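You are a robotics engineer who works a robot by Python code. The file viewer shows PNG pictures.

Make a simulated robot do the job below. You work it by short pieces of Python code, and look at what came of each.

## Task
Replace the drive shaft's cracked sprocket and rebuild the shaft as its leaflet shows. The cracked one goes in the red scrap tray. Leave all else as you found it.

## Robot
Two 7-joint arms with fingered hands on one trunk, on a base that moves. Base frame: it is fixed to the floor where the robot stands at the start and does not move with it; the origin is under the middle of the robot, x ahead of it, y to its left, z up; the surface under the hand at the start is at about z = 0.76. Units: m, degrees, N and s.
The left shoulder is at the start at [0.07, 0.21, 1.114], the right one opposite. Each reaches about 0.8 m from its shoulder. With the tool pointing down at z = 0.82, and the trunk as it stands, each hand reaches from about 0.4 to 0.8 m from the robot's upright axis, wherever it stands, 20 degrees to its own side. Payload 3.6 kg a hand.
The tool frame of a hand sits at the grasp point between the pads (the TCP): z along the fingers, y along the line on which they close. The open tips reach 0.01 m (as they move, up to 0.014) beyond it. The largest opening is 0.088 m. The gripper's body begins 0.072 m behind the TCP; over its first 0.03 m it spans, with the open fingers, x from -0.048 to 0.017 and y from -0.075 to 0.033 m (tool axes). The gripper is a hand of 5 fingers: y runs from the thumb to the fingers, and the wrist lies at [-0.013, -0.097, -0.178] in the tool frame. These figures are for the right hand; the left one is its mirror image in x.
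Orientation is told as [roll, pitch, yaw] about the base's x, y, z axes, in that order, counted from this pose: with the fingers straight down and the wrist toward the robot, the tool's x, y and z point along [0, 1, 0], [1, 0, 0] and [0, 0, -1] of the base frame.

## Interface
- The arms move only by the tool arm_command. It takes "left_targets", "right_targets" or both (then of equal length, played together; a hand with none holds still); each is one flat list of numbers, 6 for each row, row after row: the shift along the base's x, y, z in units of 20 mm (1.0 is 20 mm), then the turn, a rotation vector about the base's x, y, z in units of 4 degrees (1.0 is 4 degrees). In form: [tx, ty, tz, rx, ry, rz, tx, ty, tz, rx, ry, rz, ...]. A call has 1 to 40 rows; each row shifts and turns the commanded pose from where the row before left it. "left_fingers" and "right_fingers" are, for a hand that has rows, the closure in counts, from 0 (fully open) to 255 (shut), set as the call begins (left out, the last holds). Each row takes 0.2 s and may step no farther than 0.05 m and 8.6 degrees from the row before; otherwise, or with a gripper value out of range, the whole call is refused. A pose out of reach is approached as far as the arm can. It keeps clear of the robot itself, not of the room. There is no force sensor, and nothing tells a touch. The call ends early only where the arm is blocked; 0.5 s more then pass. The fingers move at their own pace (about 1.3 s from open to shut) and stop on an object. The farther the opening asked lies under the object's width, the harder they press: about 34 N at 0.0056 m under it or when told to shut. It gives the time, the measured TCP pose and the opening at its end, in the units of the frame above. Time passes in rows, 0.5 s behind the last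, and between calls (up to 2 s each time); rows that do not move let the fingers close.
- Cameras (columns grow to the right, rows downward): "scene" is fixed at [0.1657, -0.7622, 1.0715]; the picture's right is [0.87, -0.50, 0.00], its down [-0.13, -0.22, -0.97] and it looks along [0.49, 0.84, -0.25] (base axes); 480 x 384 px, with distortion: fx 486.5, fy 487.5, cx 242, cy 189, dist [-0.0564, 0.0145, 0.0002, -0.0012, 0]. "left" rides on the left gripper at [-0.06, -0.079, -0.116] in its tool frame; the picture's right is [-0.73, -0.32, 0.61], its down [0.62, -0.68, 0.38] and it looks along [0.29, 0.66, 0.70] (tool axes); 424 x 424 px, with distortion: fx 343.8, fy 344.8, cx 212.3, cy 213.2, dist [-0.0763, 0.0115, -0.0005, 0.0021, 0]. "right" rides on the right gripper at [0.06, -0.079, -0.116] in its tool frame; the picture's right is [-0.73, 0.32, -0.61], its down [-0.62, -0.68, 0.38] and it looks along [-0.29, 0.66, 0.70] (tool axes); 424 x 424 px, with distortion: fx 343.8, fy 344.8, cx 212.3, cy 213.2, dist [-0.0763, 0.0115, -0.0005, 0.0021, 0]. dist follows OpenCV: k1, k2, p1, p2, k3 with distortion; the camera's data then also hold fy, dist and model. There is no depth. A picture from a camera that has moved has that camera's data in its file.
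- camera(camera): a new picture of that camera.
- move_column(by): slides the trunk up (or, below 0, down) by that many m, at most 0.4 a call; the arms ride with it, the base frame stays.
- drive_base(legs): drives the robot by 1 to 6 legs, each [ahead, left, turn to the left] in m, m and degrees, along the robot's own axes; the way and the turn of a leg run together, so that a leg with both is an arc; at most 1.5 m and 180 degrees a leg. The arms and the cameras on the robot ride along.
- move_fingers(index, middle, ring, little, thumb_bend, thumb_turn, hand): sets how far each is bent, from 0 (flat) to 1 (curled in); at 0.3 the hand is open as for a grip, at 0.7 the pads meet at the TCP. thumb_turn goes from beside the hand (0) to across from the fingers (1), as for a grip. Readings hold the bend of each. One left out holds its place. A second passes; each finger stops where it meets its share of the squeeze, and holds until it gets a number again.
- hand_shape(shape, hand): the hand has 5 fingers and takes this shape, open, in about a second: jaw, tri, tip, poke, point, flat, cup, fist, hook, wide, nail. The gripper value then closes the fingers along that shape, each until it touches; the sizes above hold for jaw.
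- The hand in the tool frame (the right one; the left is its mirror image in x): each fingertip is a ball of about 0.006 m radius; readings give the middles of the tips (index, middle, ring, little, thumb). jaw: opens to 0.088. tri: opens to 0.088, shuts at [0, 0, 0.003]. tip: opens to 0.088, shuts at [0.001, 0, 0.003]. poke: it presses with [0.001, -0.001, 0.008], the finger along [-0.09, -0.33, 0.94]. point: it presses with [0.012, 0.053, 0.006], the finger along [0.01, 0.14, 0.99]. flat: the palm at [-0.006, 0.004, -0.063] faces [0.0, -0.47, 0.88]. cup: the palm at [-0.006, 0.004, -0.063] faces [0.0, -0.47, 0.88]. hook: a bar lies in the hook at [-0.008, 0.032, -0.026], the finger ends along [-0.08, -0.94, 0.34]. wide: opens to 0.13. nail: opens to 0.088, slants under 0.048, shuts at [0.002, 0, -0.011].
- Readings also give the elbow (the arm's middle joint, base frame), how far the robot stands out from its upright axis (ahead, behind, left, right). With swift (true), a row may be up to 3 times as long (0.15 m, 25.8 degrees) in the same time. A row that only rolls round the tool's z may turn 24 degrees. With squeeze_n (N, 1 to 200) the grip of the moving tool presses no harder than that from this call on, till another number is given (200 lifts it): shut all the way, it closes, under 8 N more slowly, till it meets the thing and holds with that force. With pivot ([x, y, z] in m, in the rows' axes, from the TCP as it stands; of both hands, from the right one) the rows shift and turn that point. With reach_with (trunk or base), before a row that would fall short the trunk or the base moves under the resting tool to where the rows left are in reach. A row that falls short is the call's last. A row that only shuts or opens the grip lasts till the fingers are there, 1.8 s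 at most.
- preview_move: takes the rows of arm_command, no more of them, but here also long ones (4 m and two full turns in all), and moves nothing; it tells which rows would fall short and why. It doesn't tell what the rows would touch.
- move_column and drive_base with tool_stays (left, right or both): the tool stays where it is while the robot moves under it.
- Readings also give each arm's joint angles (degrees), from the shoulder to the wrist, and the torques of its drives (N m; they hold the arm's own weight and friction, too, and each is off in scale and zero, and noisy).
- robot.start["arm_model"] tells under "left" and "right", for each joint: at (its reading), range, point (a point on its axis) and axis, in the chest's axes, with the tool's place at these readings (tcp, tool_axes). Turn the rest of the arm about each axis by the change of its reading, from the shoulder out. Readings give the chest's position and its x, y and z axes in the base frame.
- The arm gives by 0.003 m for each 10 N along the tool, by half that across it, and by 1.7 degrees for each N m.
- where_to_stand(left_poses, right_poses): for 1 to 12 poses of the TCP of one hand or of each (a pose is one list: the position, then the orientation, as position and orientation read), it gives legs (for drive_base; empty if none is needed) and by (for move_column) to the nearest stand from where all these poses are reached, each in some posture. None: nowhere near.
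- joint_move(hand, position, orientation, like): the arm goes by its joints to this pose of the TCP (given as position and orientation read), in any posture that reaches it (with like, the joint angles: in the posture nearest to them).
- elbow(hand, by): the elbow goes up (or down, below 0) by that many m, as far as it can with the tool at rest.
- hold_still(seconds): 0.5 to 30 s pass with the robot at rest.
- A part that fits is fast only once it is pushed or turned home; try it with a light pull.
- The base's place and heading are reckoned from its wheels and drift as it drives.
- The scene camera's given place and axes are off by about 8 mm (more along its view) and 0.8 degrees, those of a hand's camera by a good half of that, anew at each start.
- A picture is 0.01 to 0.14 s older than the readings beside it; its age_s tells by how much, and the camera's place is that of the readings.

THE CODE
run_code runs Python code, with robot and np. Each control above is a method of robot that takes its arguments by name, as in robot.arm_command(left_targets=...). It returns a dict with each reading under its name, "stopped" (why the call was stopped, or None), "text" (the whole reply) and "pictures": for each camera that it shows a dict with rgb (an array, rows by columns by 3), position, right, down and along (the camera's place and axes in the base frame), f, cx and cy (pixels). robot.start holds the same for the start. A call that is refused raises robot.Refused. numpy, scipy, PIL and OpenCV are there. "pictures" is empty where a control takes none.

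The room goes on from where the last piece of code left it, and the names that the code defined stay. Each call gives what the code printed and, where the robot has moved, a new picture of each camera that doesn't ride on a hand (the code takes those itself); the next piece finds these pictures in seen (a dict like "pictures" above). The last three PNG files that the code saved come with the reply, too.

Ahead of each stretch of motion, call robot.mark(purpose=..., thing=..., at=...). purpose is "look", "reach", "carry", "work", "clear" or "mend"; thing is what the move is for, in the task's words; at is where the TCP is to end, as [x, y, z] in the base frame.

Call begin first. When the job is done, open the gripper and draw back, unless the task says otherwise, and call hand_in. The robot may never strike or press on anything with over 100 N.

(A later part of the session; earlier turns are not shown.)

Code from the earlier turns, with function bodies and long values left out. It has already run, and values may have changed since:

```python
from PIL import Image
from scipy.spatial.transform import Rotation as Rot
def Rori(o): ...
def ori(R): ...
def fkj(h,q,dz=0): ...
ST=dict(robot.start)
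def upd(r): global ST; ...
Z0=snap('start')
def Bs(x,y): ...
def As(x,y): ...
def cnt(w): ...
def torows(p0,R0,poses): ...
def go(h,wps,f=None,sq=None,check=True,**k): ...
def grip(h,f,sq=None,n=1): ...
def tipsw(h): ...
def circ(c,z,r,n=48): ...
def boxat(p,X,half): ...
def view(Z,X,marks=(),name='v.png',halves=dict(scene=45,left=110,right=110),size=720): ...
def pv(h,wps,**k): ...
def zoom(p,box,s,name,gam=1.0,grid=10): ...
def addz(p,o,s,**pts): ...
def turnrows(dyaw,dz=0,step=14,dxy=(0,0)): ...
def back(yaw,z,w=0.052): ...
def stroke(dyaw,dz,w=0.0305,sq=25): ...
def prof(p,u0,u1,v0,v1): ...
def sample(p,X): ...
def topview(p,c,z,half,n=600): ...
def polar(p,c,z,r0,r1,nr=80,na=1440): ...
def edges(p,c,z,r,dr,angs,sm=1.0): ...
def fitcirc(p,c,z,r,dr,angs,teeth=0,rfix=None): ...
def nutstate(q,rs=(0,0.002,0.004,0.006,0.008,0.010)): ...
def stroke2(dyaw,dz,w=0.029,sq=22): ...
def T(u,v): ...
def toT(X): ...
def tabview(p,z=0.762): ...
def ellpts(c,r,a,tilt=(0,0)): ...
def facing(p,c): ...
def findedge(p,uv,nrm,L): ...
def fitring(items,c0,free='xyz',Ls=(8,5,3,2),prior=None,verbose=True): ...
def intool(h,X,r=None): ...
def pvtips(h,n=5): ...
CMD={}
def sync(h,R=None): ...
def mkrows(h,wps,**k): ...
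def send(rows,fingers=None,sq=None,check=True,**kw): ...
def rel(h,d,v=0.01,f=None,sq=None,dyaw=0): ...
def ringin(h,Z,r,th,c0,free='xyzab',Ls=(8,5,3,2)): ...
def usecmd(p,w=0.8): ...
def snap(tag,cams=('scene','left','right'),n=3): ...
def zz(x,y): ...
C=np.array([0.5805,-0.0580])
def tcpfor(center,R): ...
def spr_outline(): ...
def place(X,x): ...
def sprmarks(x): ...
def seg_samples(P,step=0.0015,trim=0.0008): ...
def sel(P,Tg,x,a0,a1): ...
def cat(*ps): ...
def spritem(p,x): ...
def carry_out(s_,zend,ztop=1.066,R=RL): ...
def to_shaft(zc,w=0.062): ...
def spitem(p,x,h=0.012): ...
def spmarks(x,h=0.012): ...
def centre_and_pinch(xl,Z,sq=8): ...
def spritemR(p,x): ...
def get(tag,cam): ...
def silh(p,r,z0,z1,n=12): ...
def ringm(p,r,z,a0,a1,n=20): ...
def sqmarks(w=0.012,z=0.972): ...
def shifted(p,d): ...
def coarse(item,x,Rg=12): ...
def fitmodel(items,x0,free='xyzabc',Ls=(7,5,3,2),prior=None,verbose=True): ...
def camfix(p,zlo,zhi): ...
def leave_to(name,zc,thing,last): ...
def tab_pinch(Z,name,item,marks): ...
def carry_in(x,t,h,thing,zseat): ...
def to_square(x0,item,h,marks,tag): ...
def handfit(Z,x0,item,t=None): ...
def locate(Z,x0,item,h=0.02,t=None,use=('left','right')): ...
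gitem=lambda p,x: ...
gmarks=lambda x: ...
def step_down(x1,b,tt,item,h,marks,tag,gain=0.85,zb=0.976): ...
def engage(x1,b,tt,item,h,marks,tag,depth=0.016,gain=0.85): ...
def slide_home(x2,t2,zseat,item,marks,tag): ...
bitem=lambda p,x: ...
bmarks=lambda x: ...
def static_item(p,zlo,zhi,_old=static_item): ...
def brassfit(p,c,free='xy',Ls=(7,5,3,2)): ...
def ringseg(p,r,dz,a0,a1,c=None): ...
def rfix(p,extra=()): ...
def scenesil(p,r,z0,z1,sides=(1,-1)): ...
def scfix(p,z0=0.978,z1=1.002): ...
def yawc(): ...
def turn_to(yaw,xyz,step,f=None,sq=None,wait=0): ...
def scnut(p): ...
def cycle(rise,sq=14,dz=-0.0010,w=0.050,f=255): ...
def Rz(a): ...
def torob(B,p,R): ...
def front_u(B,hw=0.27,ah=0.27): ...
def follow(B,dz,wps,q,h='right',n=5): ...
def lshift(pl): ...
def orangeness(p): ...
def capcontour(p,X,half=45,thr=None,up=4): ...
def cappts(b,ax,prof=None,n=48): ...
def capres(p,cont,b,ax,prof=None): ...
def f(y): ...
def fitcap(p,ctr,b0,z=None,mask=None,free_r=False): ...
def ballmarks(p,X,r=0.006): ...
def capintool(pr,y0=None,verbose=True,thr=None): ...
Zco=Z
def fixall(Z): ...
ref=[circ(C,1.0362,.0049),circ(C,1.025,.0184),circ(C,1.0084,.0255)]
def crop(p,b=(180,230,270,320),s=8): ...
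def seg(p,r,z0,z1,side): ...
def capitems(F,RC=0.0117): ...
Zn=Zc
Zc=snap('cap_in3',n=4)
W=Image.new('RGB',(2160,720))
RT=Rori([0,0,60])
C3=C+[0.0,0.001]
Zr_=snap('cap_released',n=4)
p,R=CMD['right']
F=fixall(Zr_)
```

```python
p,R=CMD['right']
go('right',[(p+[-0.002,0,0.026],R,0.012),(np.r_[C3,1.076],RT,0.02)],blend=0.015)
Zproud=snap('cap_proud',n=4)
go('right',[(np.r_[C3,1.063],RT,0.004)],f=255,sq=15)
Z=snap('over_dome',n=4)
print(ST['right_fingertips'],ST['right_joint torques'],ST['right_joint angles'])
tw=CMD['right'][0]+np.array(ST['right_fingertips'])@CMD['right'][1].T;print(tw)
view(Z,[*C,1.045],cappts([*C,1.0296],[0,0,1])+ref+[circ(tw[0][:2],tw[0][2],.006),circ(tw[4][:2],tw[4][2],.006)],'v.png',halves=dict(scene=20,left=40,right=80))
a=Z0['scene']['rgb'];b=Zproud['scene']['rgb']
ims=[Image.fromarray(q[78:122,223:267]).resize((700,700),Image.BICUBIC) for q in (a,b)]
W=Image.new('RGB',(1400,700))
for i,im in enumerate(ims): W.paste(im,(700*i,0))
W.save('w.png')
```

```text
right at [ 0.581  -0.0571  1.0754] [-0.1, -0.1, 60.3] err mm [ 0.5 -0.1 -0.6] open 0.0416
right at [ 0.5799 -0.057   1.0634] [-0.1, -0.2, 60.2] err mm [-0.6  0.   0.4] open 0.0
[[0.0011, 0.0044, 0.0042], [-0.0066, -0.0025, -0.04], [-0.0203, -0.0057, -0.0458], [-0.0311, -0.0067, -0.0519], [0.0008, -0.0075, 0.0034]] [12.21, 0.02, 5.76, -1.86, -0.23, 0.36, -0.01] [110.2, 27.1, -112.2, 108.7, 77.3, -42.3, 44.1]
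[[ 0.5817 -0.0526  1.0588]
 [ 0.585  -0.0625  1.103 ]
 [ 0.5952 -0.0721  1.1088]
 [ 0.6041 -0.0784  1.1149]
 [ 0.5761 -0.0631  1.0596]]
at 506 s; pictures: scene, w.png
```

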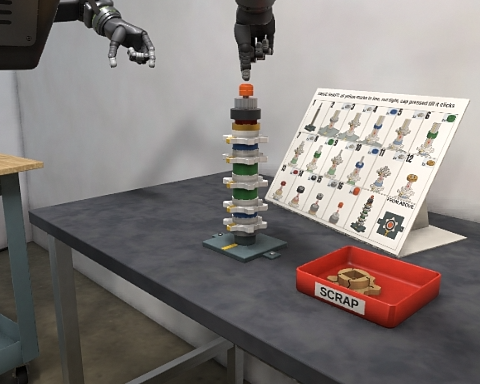

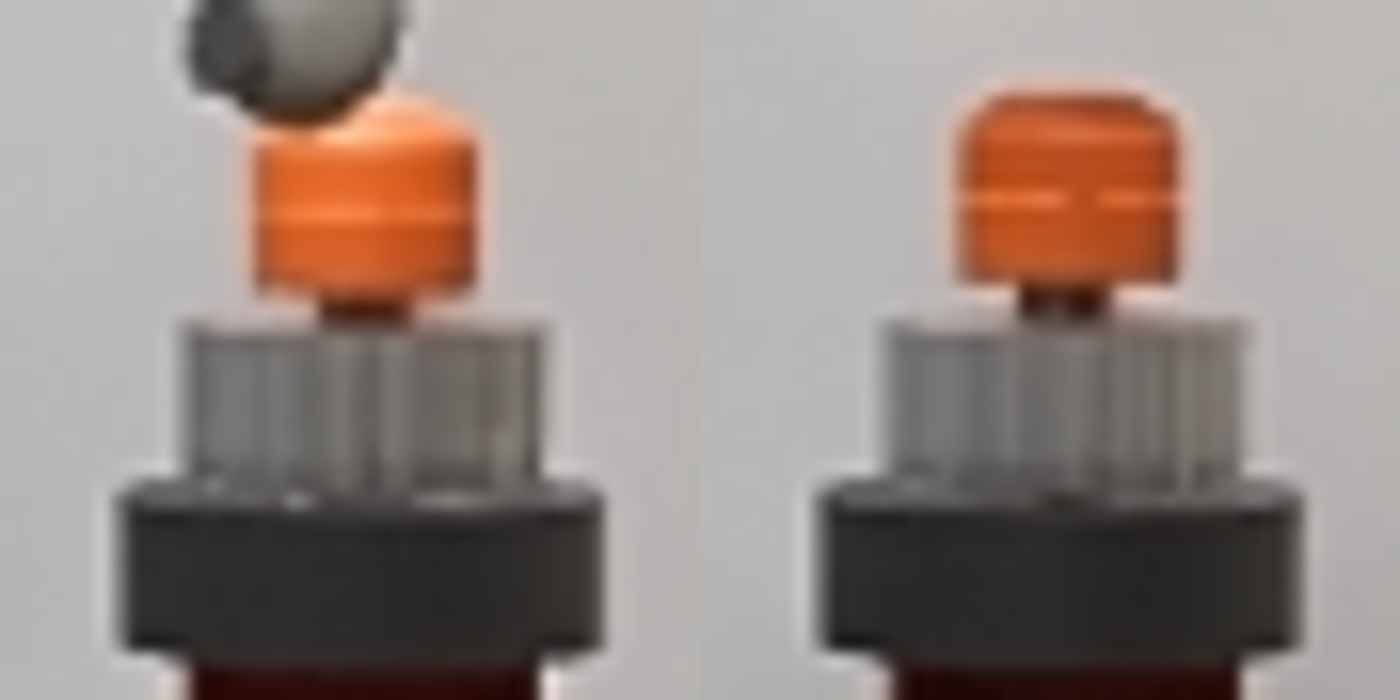

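View /workdir/runs/start0/v.png

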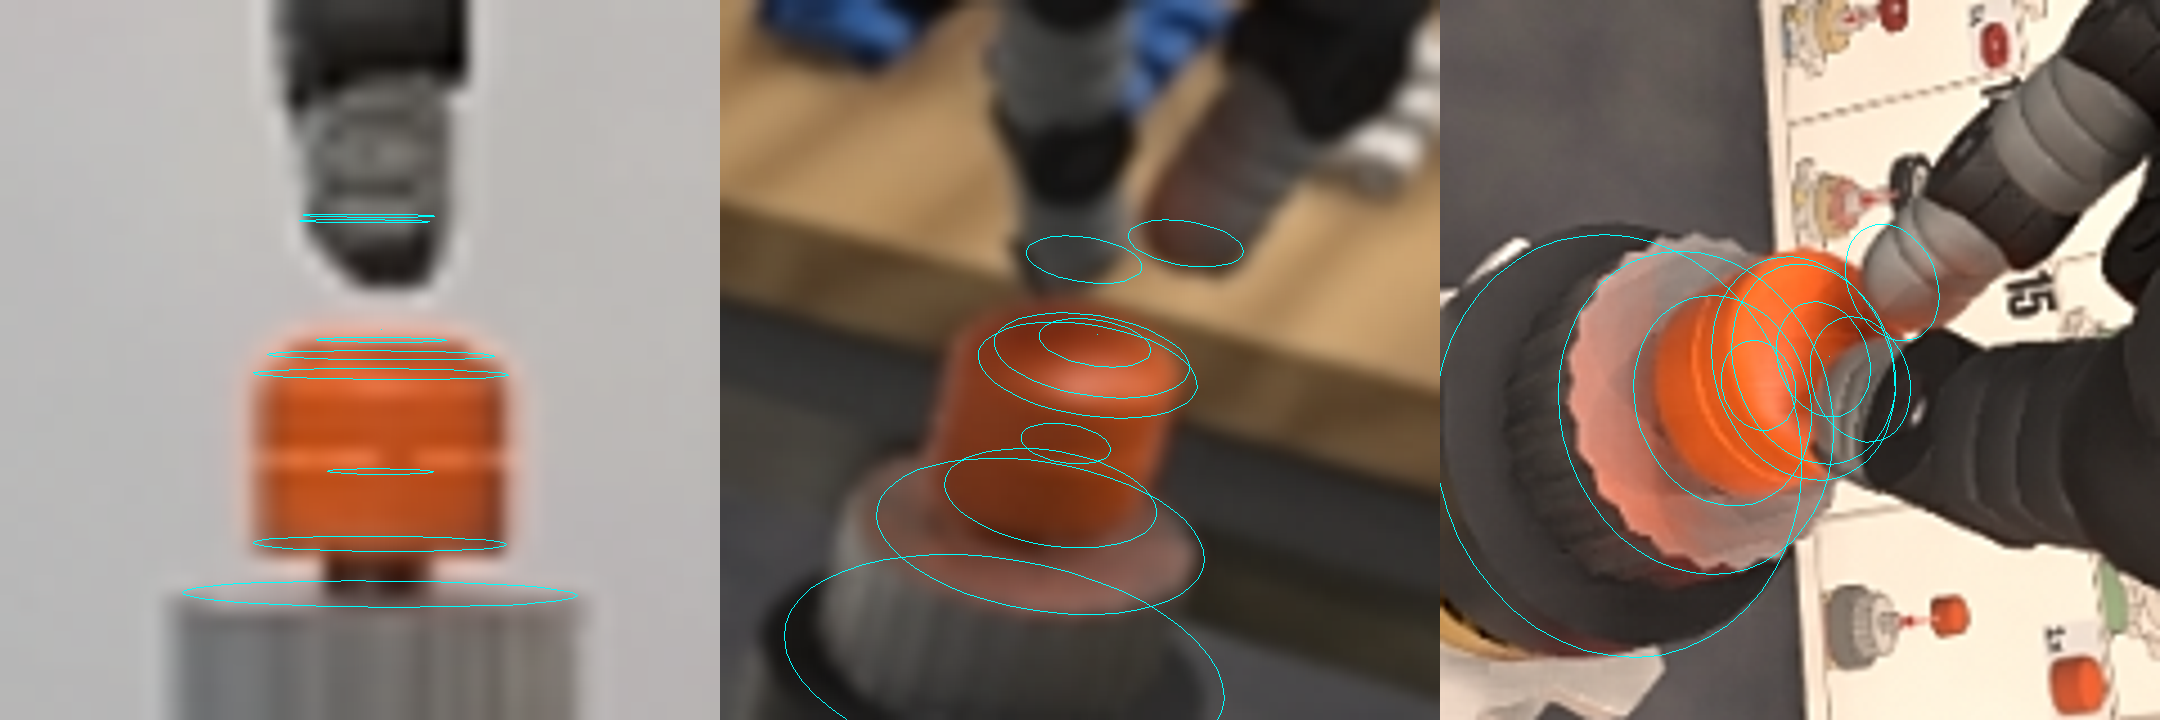

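```python
tau0=np.array(ST['right_joint torques'])
def force():
    P_,Rt,J,ps=fkj('right',ST['right_joint angles'],0.12);d=np.array(ST['right_joint torques'])-tau0
    return np.linalg.lstsq(J[:3].T,d,rcond=None)[0].round(1)
def capprof(p):
    I=p['rgb'].astype(float);o=(I[...,0]-I[...,2]);return o[80:101,240:242].mean(1).round(),o[80:101,250:252].mean(1).round()
p,R=CMD['right'];d=np.array([0.0012,0.0021,0])
go('right',[(p+d+[0,0,-0.003],R,0.003),(p+d+[0,0,-0.0115],R,0.0018)])
Z=snap('press1',n=4);print(force(),ST['right_fingertips'])
view(Z,[*C,1.045],cappts([*C,1.0276],[0,0,1])+ref,'v.png',halves=dict(scene=20,left=40,right=80))
ims=[Image.fromarray(q[78:122,223:267]).resize((700,700),Image.BICUBIC) for q in (Z0['scene']['rgb'],Zproud['scene']['rgb'],Z['scene']['rgb'])]
W=Image.new('RGB',(2100,700))
for i,im in enumerate(ims): W.paste(im,(700*i,0))
W.save('w.png')
```

```text
right at [ 0.5807 -0.0557  1.055 ] [0.0, -0.4, 60.2] err mm [-1.  -0.8  3.5] open 0.0
[ 0.2  1.8 -5.6] [[0.0034, -0.007, -0.0009], [-0.0074, -0.0023, -0.0449], [-0.0209, -0.0056, -0.0527], [-0.0298, -0.0068, -0.0557], [-0.0052, 0.0035, -0.0009]]
at 508 s; pictures: scene
```

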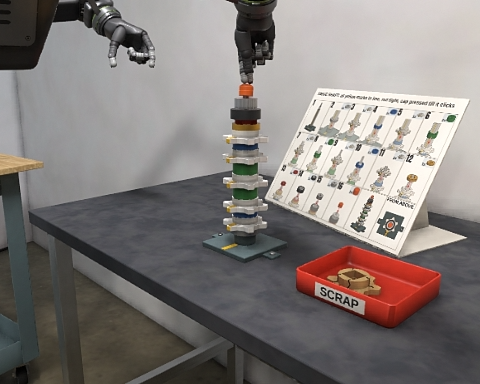

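View /workdir/runs/start0/v.png

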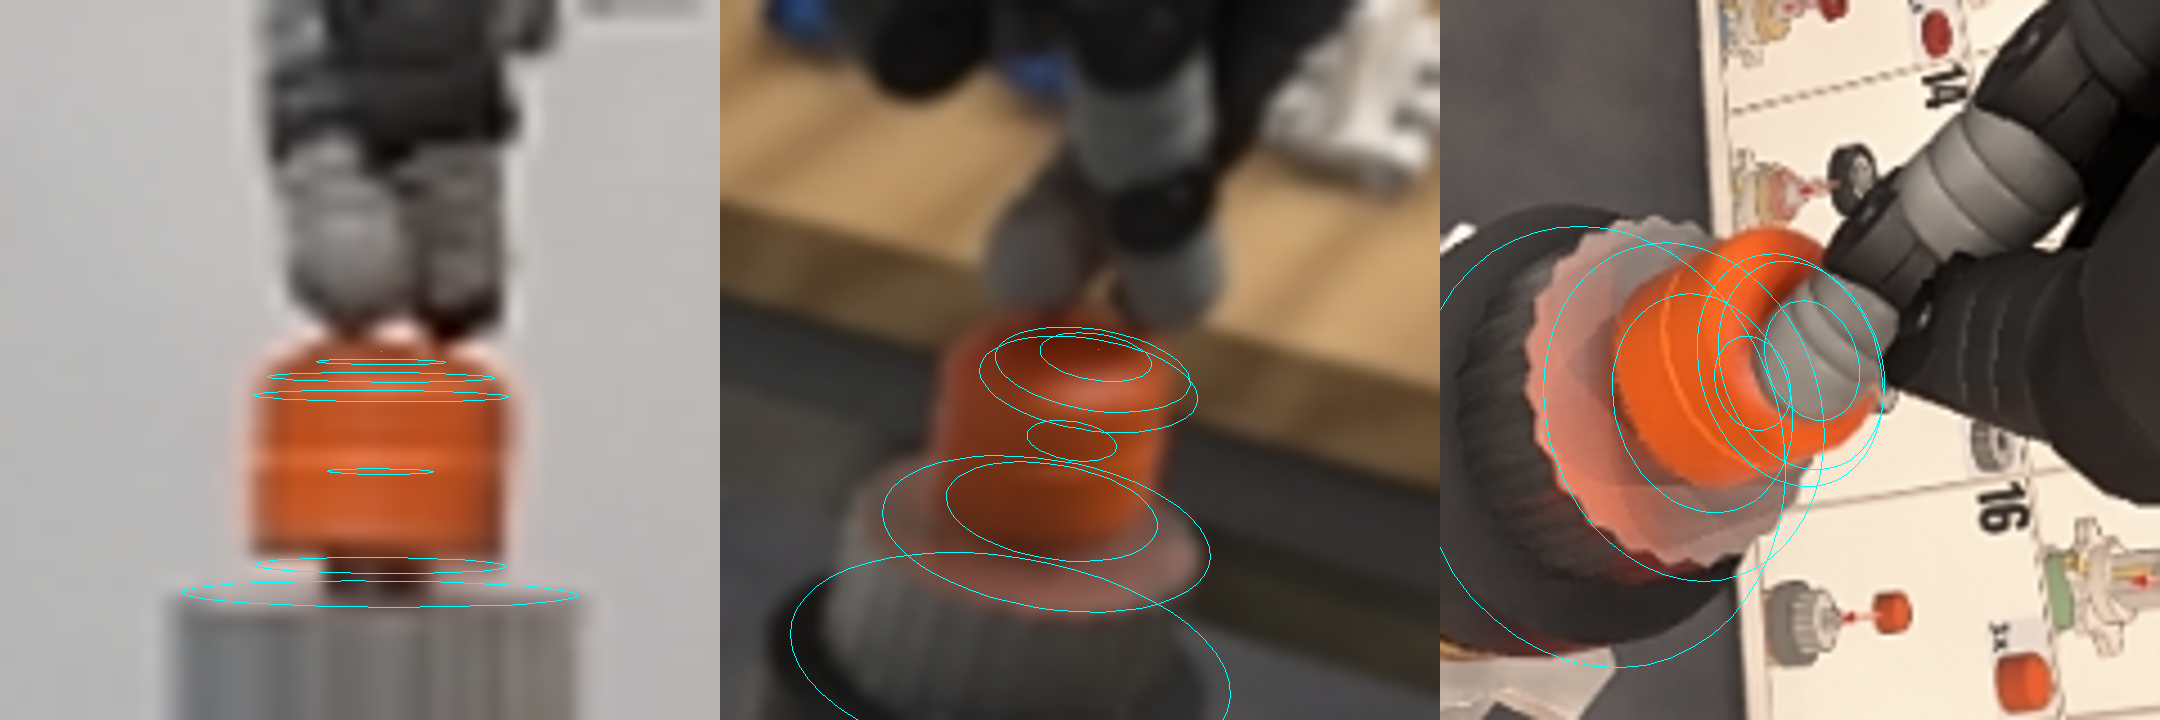

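View /workdir/runs/start0/w.png

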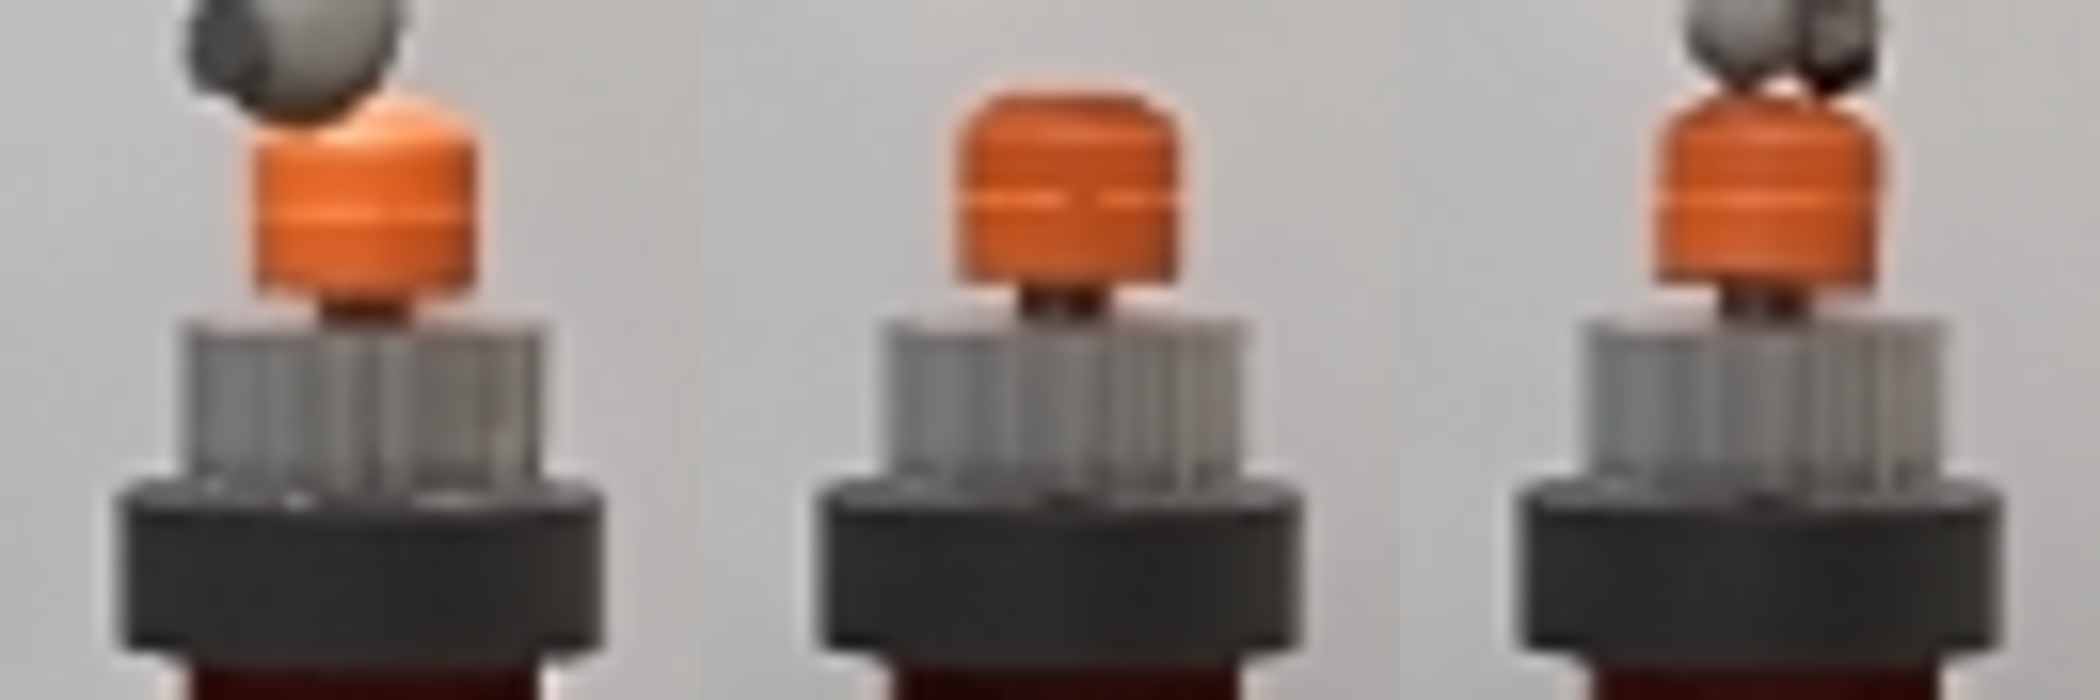

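```python
fd=np.array([-0.09,-0.33,0.94]);fd/=np.linalg.norm(fd)
a=RT@fd;b=np.array([0,0,-1.]);v=np.cross(a,b);RK=Rot.from_rotvec(v/np.linalg.norm(v)*np.arccos(a@b)).as_matrix()@RT
pk=np.array([0.001,-0.001,0.008])
C4=C+[0.0015,0.002]
Tk=np.r_[C4,1.0495+0.018]-RK@pk;print(ori(RK),Tk)
p,R=CMD['right']
wps=[(p+[0,0,0.012],R,0.006),(Tk,RK,0.012)]
print(pv('right',wps+[(Tk-[0,0,0.035],RK,0.005)],blend=0.006))
robot.mark(purpose='work',thing='orange cap',at=[float(v) for v in Tk-[0,0,0.02]])
go('right',[(p+[0,0,0.011],R,0.006)])
go('right',[(Tk,RK,0.012)],f=cnt(0.03),sq=200)
r=robot.hand_shape(shape='poke',hand='right');upd(r);print(r['text'])
Z=snap('poke_over',n=4)
tw=CMD['right'][0]+np.array(ST['right_fingertips'])@CMD['right'][1].T;print(tw)
view(Z,[*C,1.055],cappts([*C,1.0296],[0,0,1])+ref+[circ(tw[0][:2],tw[0][2],.006)],'v.png',halves=dict(scene=30,left=60,right=100))
```

```text
[  5.4691 -19.2628  59.0712] [ 0.5827 -0.0583  1.0753]
every row is in reach
right at [ 0.5828 -0.0553  1.0625] [0.1, -0.3, 60.2] err mm [ 1.1 -0.4  0. ] open 0.0
right at [ 0.5843 -0.0593  1.0773] [5.4, -19.3, 59.2] err mm [ 1.6 -1.   2. ] open 0.03
t: 511.9
left_position: [0.4758, 0.2183, 1.0815]
left_orientation: [-38.2, 0.1, -20.2]
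left_opening: 0.0621
left_shape: tip
left_bend: [0.41, 0.93, 0.95, 0.96, 0.41, 1.0]
left_fingertips: [[0.0001, 0.0373, 0.0037], [0.007, -0.003, -0.0394], [0.0212, -0.0065, -0.0461], [0.0299, -0.007, -0.0513], [0.0002, -0.0375, 0.0019]]
left_joint angles: [49.2, 76.0, -44.1, 93.5, 126.3, -71.3, -12.4]
left_joint torques: [9.49, 5.88, 7.14, 0.92, 0.42, 0.26, 0.0]
left_elbow: [0.1346, 0.3295, 1.1887]
right_position: [0.5843, -0.0595, 1.0771]
right_orientation: [5.4, -19.3, 59.2]
right_opening: 0.0
right_shape: poke
right_bend: [0.67, 0.9, 0.93, 0.92, 1.0, 0.93]
right_fingertips: [[0.0003, 0.005, 0.0043], [-0.0069, -0.0032, -0.0351], [-0.0204, -0.0062, -0.043], [-0.0331, -0.008, -0.0465], [0.0093, 0.0, -0.0312]]
right_joint angles: [101.0, 39.2, -106.7, 118.0, 48.2, -31.8, 61.5]
right_joint torques: [12.2, -0.33, 6.08, -0.86, -0.25, 0.34, 0.0]
right_elbow: [0.4992, -0.4896, 1.273]
trunk travel left (down, up): [-0.768, 0.172]
robot x, y, heading: [0.1, -0.1923, 13.5]
stands out: [0.545, 0.267, 0.567, 0.45]
chest position: [0.1043, -0.1893, 1.2336]
chest axes: [[0.9724, 0.2331, -0.0026], [-0.2331, 0.9724, -0.001], [0.0023, 0.0016, 1.0]]
[[ 0.5852 -0.0527  1.0729]
 [ 0.5841 -0.0759  1.1066]
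 [ 0.5937 -0.0874  1.1118]
 [ 0.6035 -0.0962  1.1133]
 [ 0.5719 -0.0641  1.1054]]
at 512 s; pictures: scene
```

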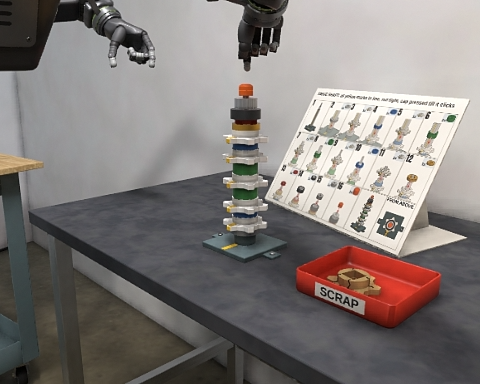

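View /workdir/runs/start0/v.png

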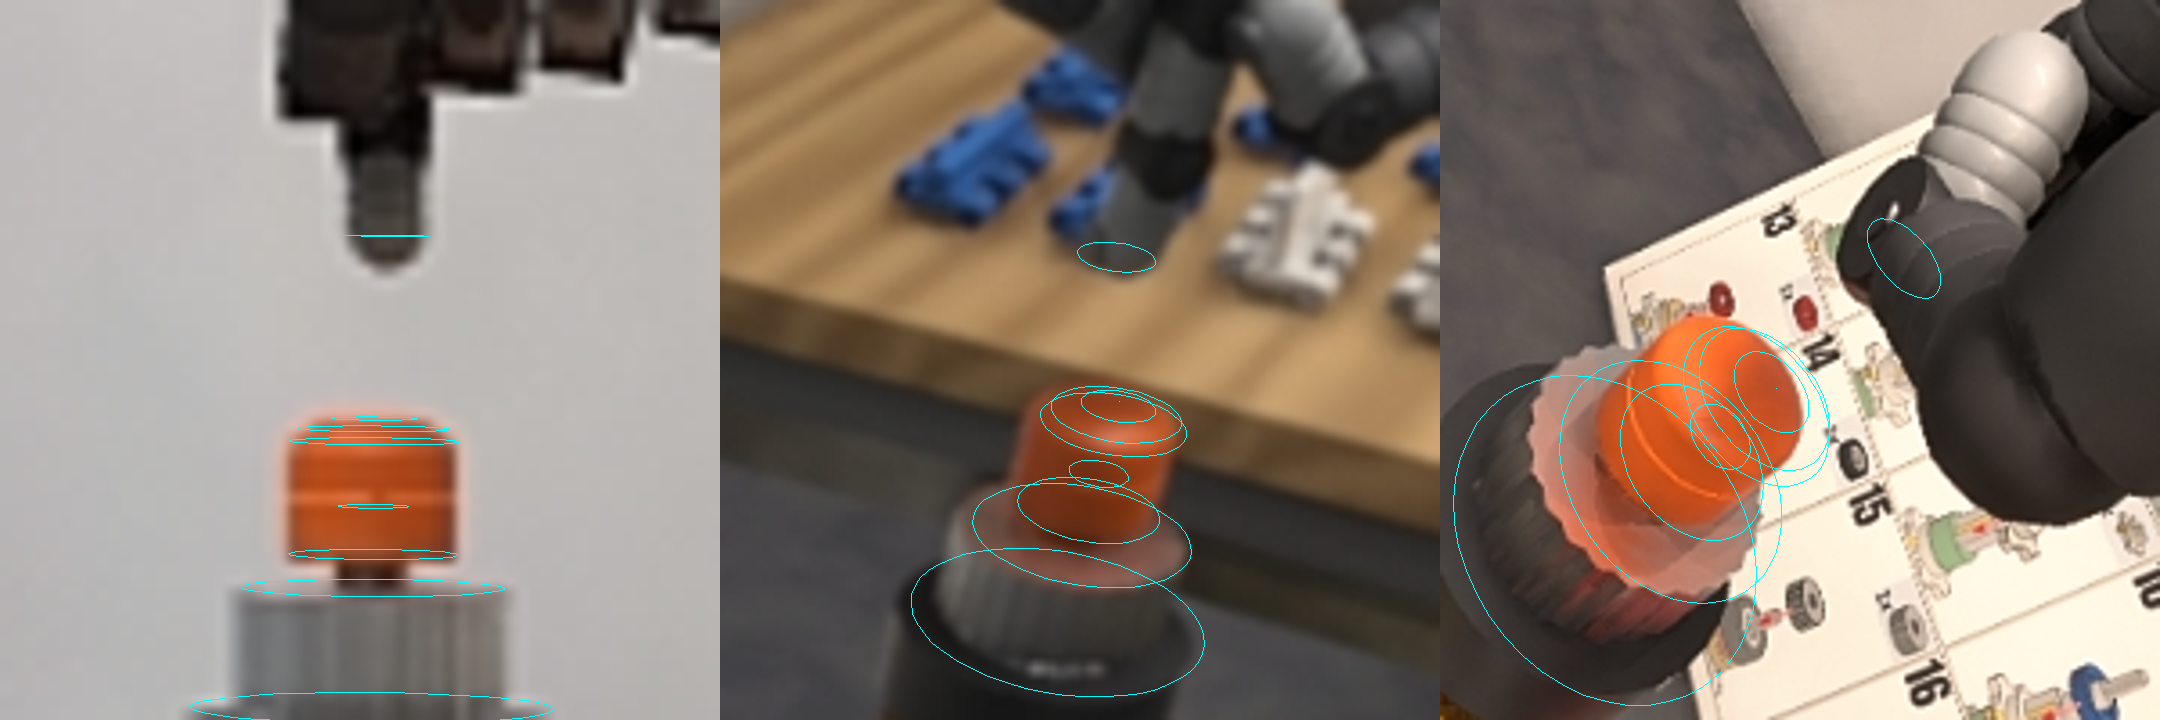

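```python
tau0=np.array(ST['right_joint torques'])
p,R=CMD['right'];d=np.array([-0.0024,-0.0006,0])
go('right',[(p+d+[0,0,-0.016],R,0.008),(p+d+[0,0,-0.0275],R,0.002)])
def pressview(Z):
    view(Z,[*C,1.045],cappts([*C,1.0276],[0,0,1])+ref,'v.png',halves=dict(scene=25,left=50,right=80))
    ims=[Image.fromarray(q[78:122,223:267]).resize((700,700),Image.BICUBIC) for q in (Z0['scene']['rgb'],Zproud['scene']['rgb'],Z['scene']['rgb'])]
    W=Image.new('RGB',(2100,700))
    for i,im in enumerate(ims): W.paste(im,(700*i,0))
    W.save('w.png')
Z=snap('press2',n=4);print(force(),ST['right_fingertips'],ST['right_joint torques']);pressview(Z)
```

```text
right at [ 0.5791 -0.0596  1.0528] [5.4, -19.6, 59.3] err mm [-1.2 -0.7  5. ] open 0.0
[  0.7   0.3 -11.1] [[0.0021, 0.0009, 0.0038], [-0.0072, -0.0029, -0.0397], [-0.0211, -0.0063, -0.046], [-0.031, -0.0086, -0.0512], [0.0054, -0.0031, -0.0347]] [7.47, -0.51, 1.44, -0.99, 0.21, -0.74, -0.21]
at 514 s; pictures: scene
```

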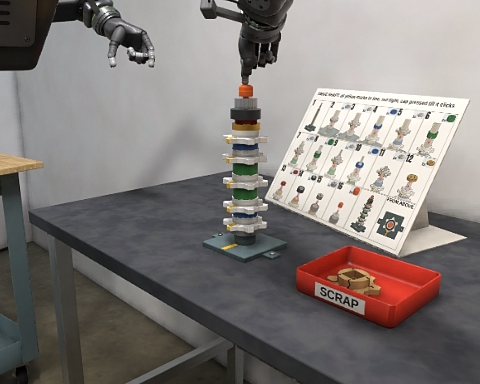

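View /workdir/runs/start0/v.png

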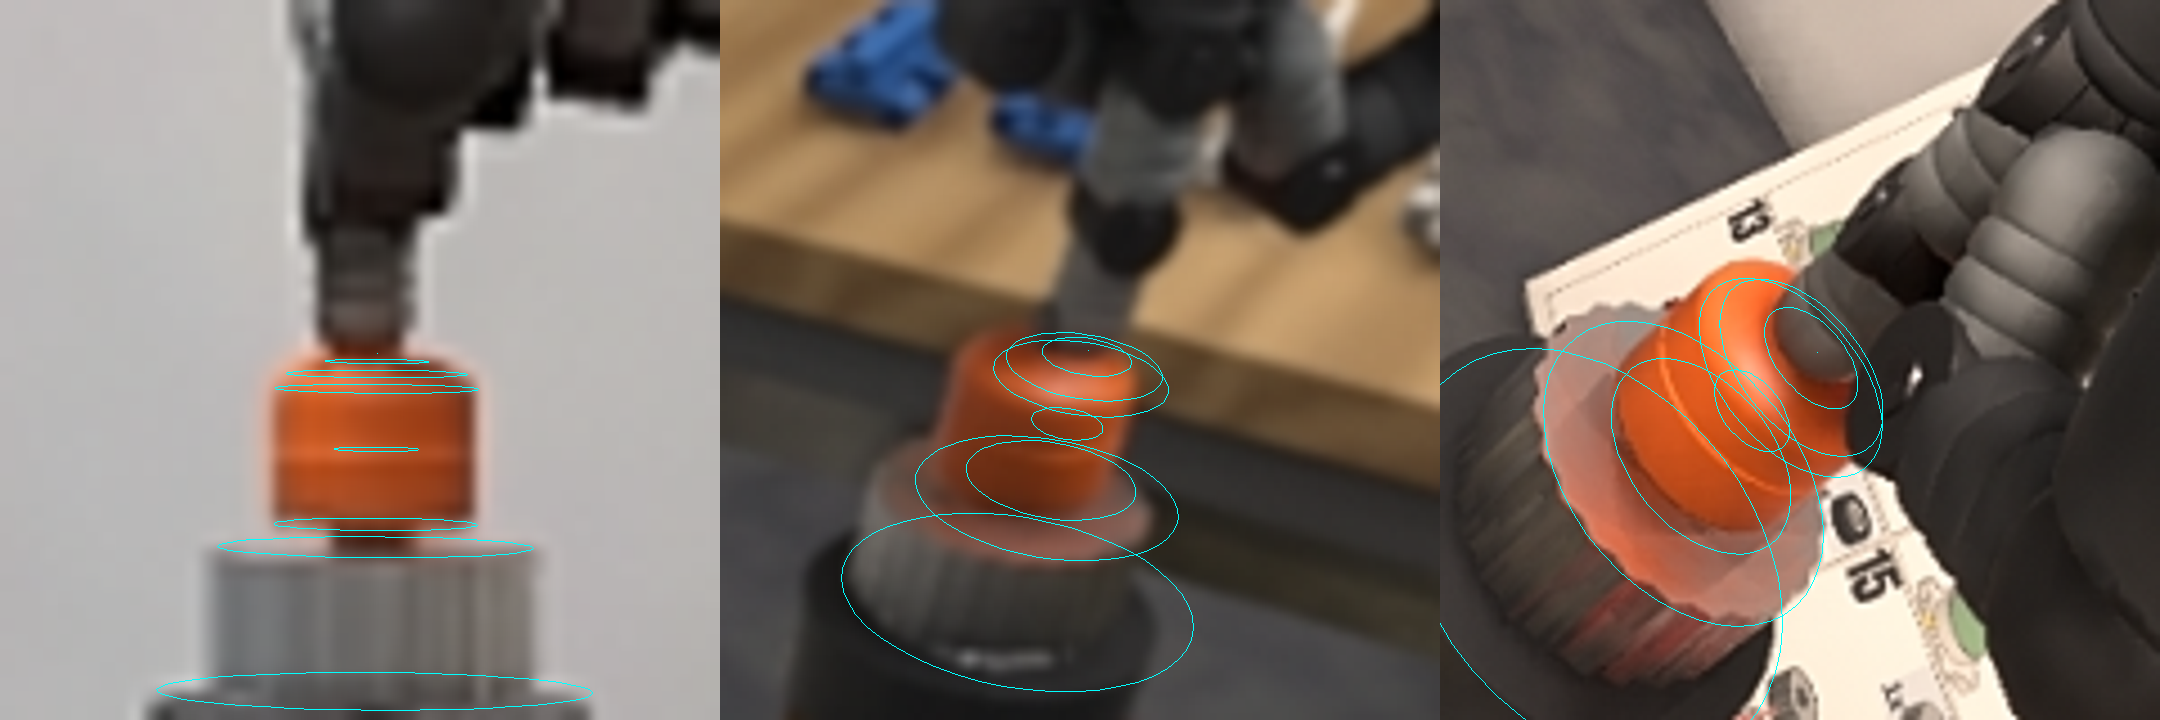

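View /workdir/runs/start0/w.png

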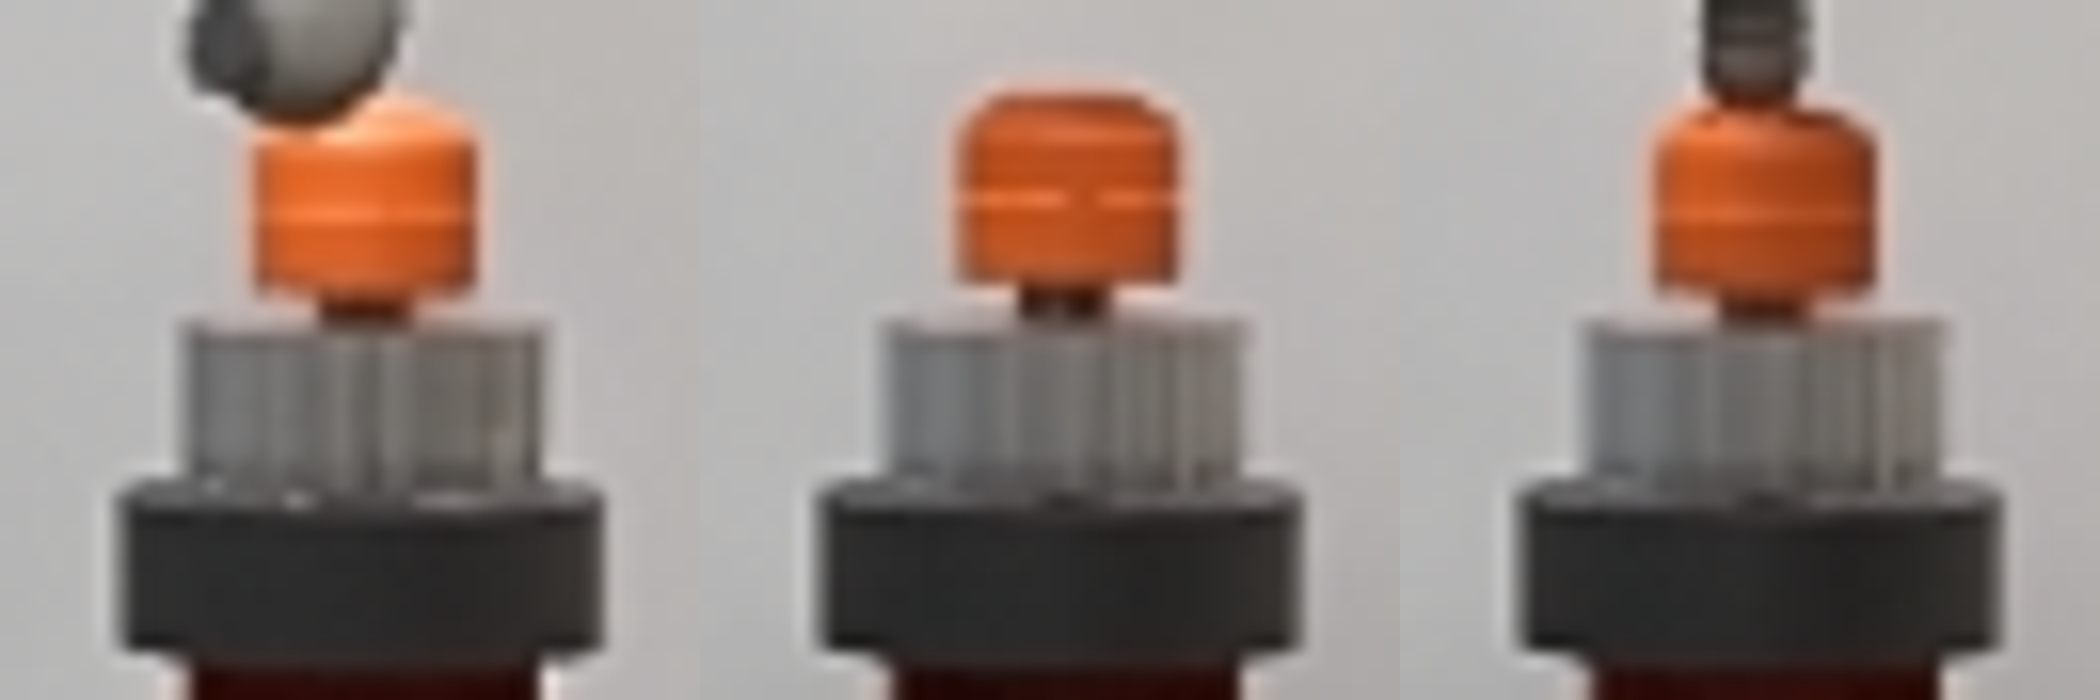

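```python
rel('right',[0.0005,0,-0.002],0.001);print(force())
Zh=snap('press3',('scene',),n=4)
p,R=CMD['right']
go('right',[(p+[0,0,0.014],R,0.004),(np.r_[C+[0.001,0.001],1.078],RT,0.012)],blend=0.006)
Z=snap('after_press',n=6);pressview(Z)
for q in (Z0,Zproud,Zh,Z): print(*capprof(q['scene']))
```

```text
RESYNC right t: 514.9
left_position: [0.4758, 0.2174, 1.0818]
left_orientation: [-38.2, 0.0, -20.2]
left_opening: 0.0621
left_shape: tip
left_bend: [0.41, 0.93, 0.95, 0.96, 0.41, 1.0]
left_fingertips: [[0.0001, 0.
right at [ 0.5797 -0.0592  1.0542] [5.4, -20.0, 59.3] err mm [-1.1 -0.3  8.4] open 0.0
[ -2.4  -1.4 -16.3]
right at [ 0.5829 -0.0571  1.0792] [0.0, 0.7, 59.8] err mm [ 1.4 -0.1  1.2] open 0.0
[ 10.  11.  11.  14.  28.  64. 118. 159. 175. 178. 176. 174. 170. 164. 152. 120.  73.  36.  20.  10.   4.] [  6.   6.   8.  17.  46.  92. 136. 156. 159. 158. 160. 158. 148. 138. 128. 106.  71.  43.  30.  19.  12.]
[  6.   6.  10.  30.  69. 111. 135. 141. 142. 148. 154. 150. 144. 138. 117.  76.  36.  19.  14.   8.   3.] [  5.   6.  11.  30.  68. 112. 138. 142. 140. 145. 148. 142. 132. 126. 110.  76.  39.  24.  22.  16.  12.]
[  6.   7.   8.  20.  53. 104. 145. 162. 160. 159. 162. 160. 150. 140. 128. 100.  60.  32.  18.   8.   2.] [  6.   6.   6.  10.  24.  54.  88. 110. 114. 116. 120. 121. 116. 111. 104.  88.  62.  42.  31.  20.  13.]
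[  6.   6.   8.  21.  56. 106. 148. 165. 166. 166. 168. 166. 160. 151. 139. 110.  66.  34.  18.   9.   3.] [  6.   6.   6.  14.  39.  85. 129. 150. 151. 150. 153. 154. 146. 138. 129. 108.  74.  46.  31.  20.  12.]
at 517 s; pictures: scene
```

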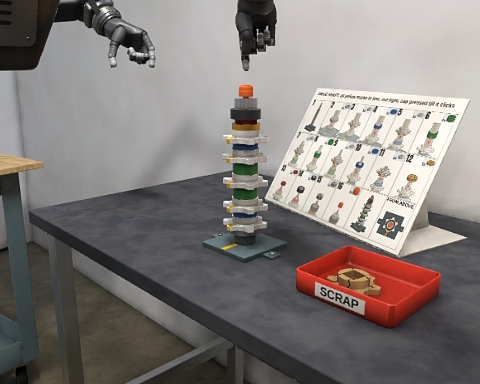

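View /workdir/runs/start0/w.png

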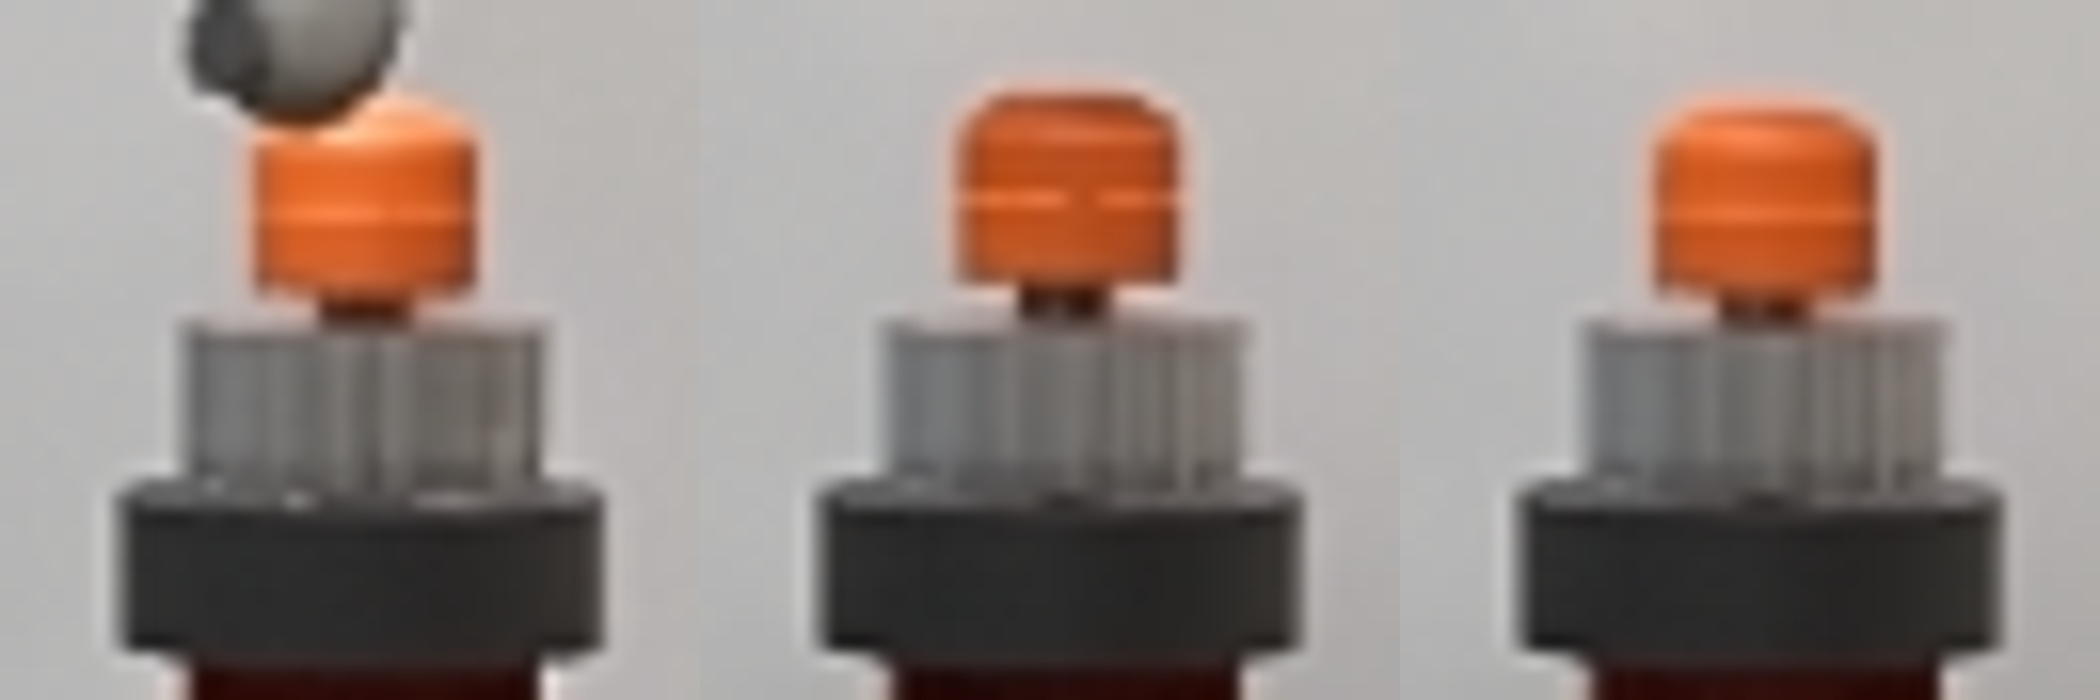

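```python
r=robot.hand_shape(shape='tip',hand='right');upd(r)
Cc=C+[0.0004,0.0018]
robot.mark(purpose='work',thing='orange cap',at=[float(Cc[0]),float(Cc[1]),1.039])
go('right',[(np.r_[Cc,1.055],RT,0.012),(np.r_[Cc,1.0385],RT,0.006)],f=cnt(0.040))
Z=snap('pull0',n=4)
tw=CMD['right'][0]+np.array(ST['right_fingertips'])@CMD['right'][1].T;print(tw)
view(Z,[*C,1.04],cappts([*C,1.0276],[0,0,1])+ref,'v.png',halves=dict(scene=25,left=50,right=100))
```

```text
right at [ 0.5812 -0.0569  1.038 ] [-0.1, 0.7, 59.8] err mm [ 0.3 -0.7 -0.5] open 0.0395
[[ 0.594  -0.0342  1.035 ]
 [ 0.5858 -0.0626  1.0772]
 [ 0.596  -0.0722  1.0857]
 [ 0.6035 -0.0776  1.0909]
 [ 0.5671 -0.0794  1.0357]]
at 520 s; pictures: scene
```

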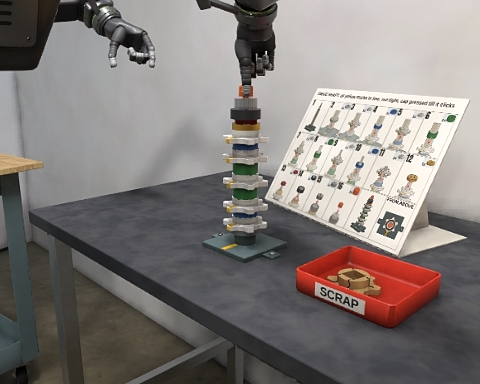

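View /workdir/runs/start0/v.png

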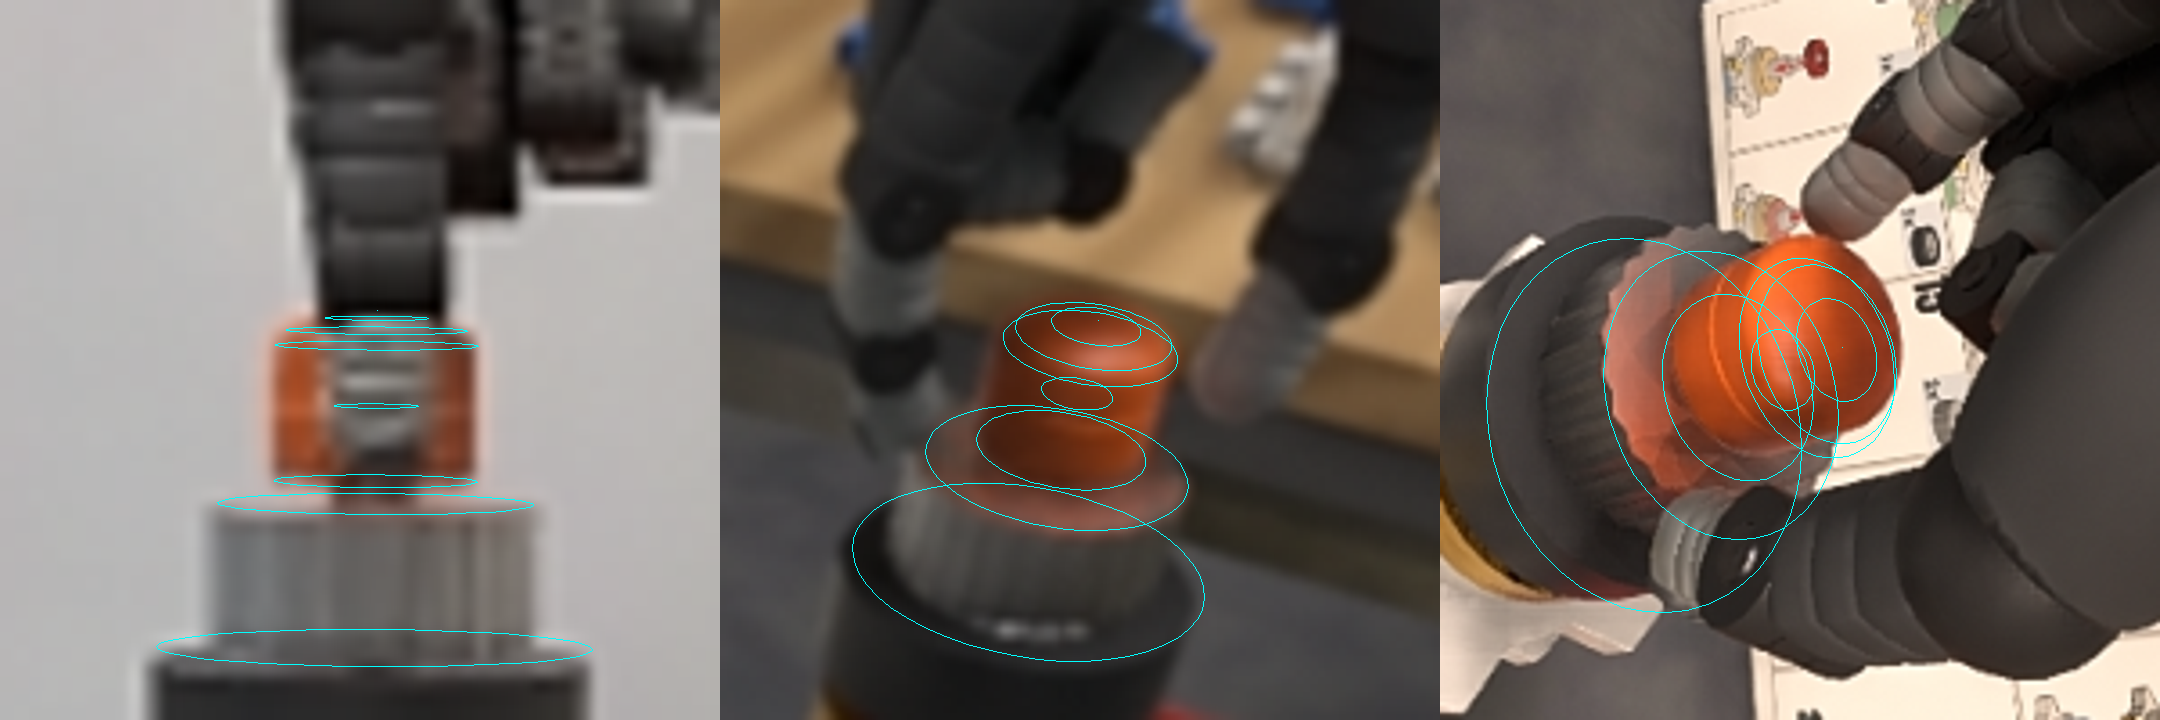

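```python
grip('right',255,4);tau0=np.array(ST['right_joint torques'])
Za_=snap('pull1',n=4)
rel('right',[0,0,0.0032],0.001);print(force())
Z=snap('pull2',n=4);print(ST['right_fingertips'])
for q in (Z0,Zproud,Za_,Z): print(*capprof(q['scene']))
W=Image.new('RGB',(2100,700))
for i,q in enumerate((Z0,Za_,Z)): W.paste(Image.fromarray(q['scene']['rgb'][78:122,223:267]).resize((700,700),Image.BICUBIC),(700*i,0))
W.save('w.png')
W=Image.new('RGB',(1440,720))
for i,p in enumerate([Za_['right'],Z['right']]): W.paste(crop(p,(150,215,270,335),6),(720*i,0))
W.save('v.png')
```

```text
right grip 0.0185 [0.5815, -0.0566, 1.0376] [-0.1, 0.7, 59.8] [[-0.0001, 0.0151, 0.0037], [-0.0064, -0.0026, -0.0439], [-0.0214, -0.0066, -0.0499], [-0.0304, -0.006, -0.0558], [0.0002, -0.0163, 0.0022]]
right at [ 0.5815 -0.0568  1.0386] [-0.1, 0.7, 59.7] err mm [ 0.6 -0.6 -3.1] open 0.0185
[0.5 1.4 4.5]
[[0.0007, 0.0155, 0.0043], [-0.0062, -0.0033, -0.046], [-0.0219, -0.0048, -0.0519], [-0.0311, -0.0049, -0.0564], [0.0002, -0.0163, 0.0022]]
[ 10.  11.  11.  14.  28.  64. 118. 159. 175. 178. 176. 174. 170. 164. 152. 120.  73.  36.  20.  10.   4.] [  6.   6.   8.  17.  46.  92. 136. 156. 159. 158. 160. 158. 148. 138. 128. 106.  71.  43.  30.  19.  12.]
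[  6.   6.  10.  30.  69. 111. 135. 141. 142. 148. 154. 150. 144. 138. 117.  76.  36.  19.  14.   8.   3.] [  5.   6.  11.  30.  68. 112. 138. 142. 140. 145. 148. 142. 132. 126. 110.  76.  39.  24.  22.  16.  12.]
[  4.   4.   4.   9.  28.  64.  98. 115. 117. 119. 124. 125. 121. 118. 112.  90.  56.  32.  18.   8.   3.] [ 6.  6.  4.  5. 10. 24. 47. 66. 73. 76. 81. 84. 86. 86. 86. 76. 55. 39. 30. 20. 12.]
[  4.   4.   5.  12.  31.  67. 100. 114. 114. 115. 120. 124. 122. 120. 113.  89.  54.  30.  18.   9.   3.] [ 5.  6.  6.  6. 12. 28. 50. 67. 74. 77. 81. 84. 86. 86. 84. 72. 52. 38. 30. 20. 13.]
at 522 s; pictures: scene, v.png
```

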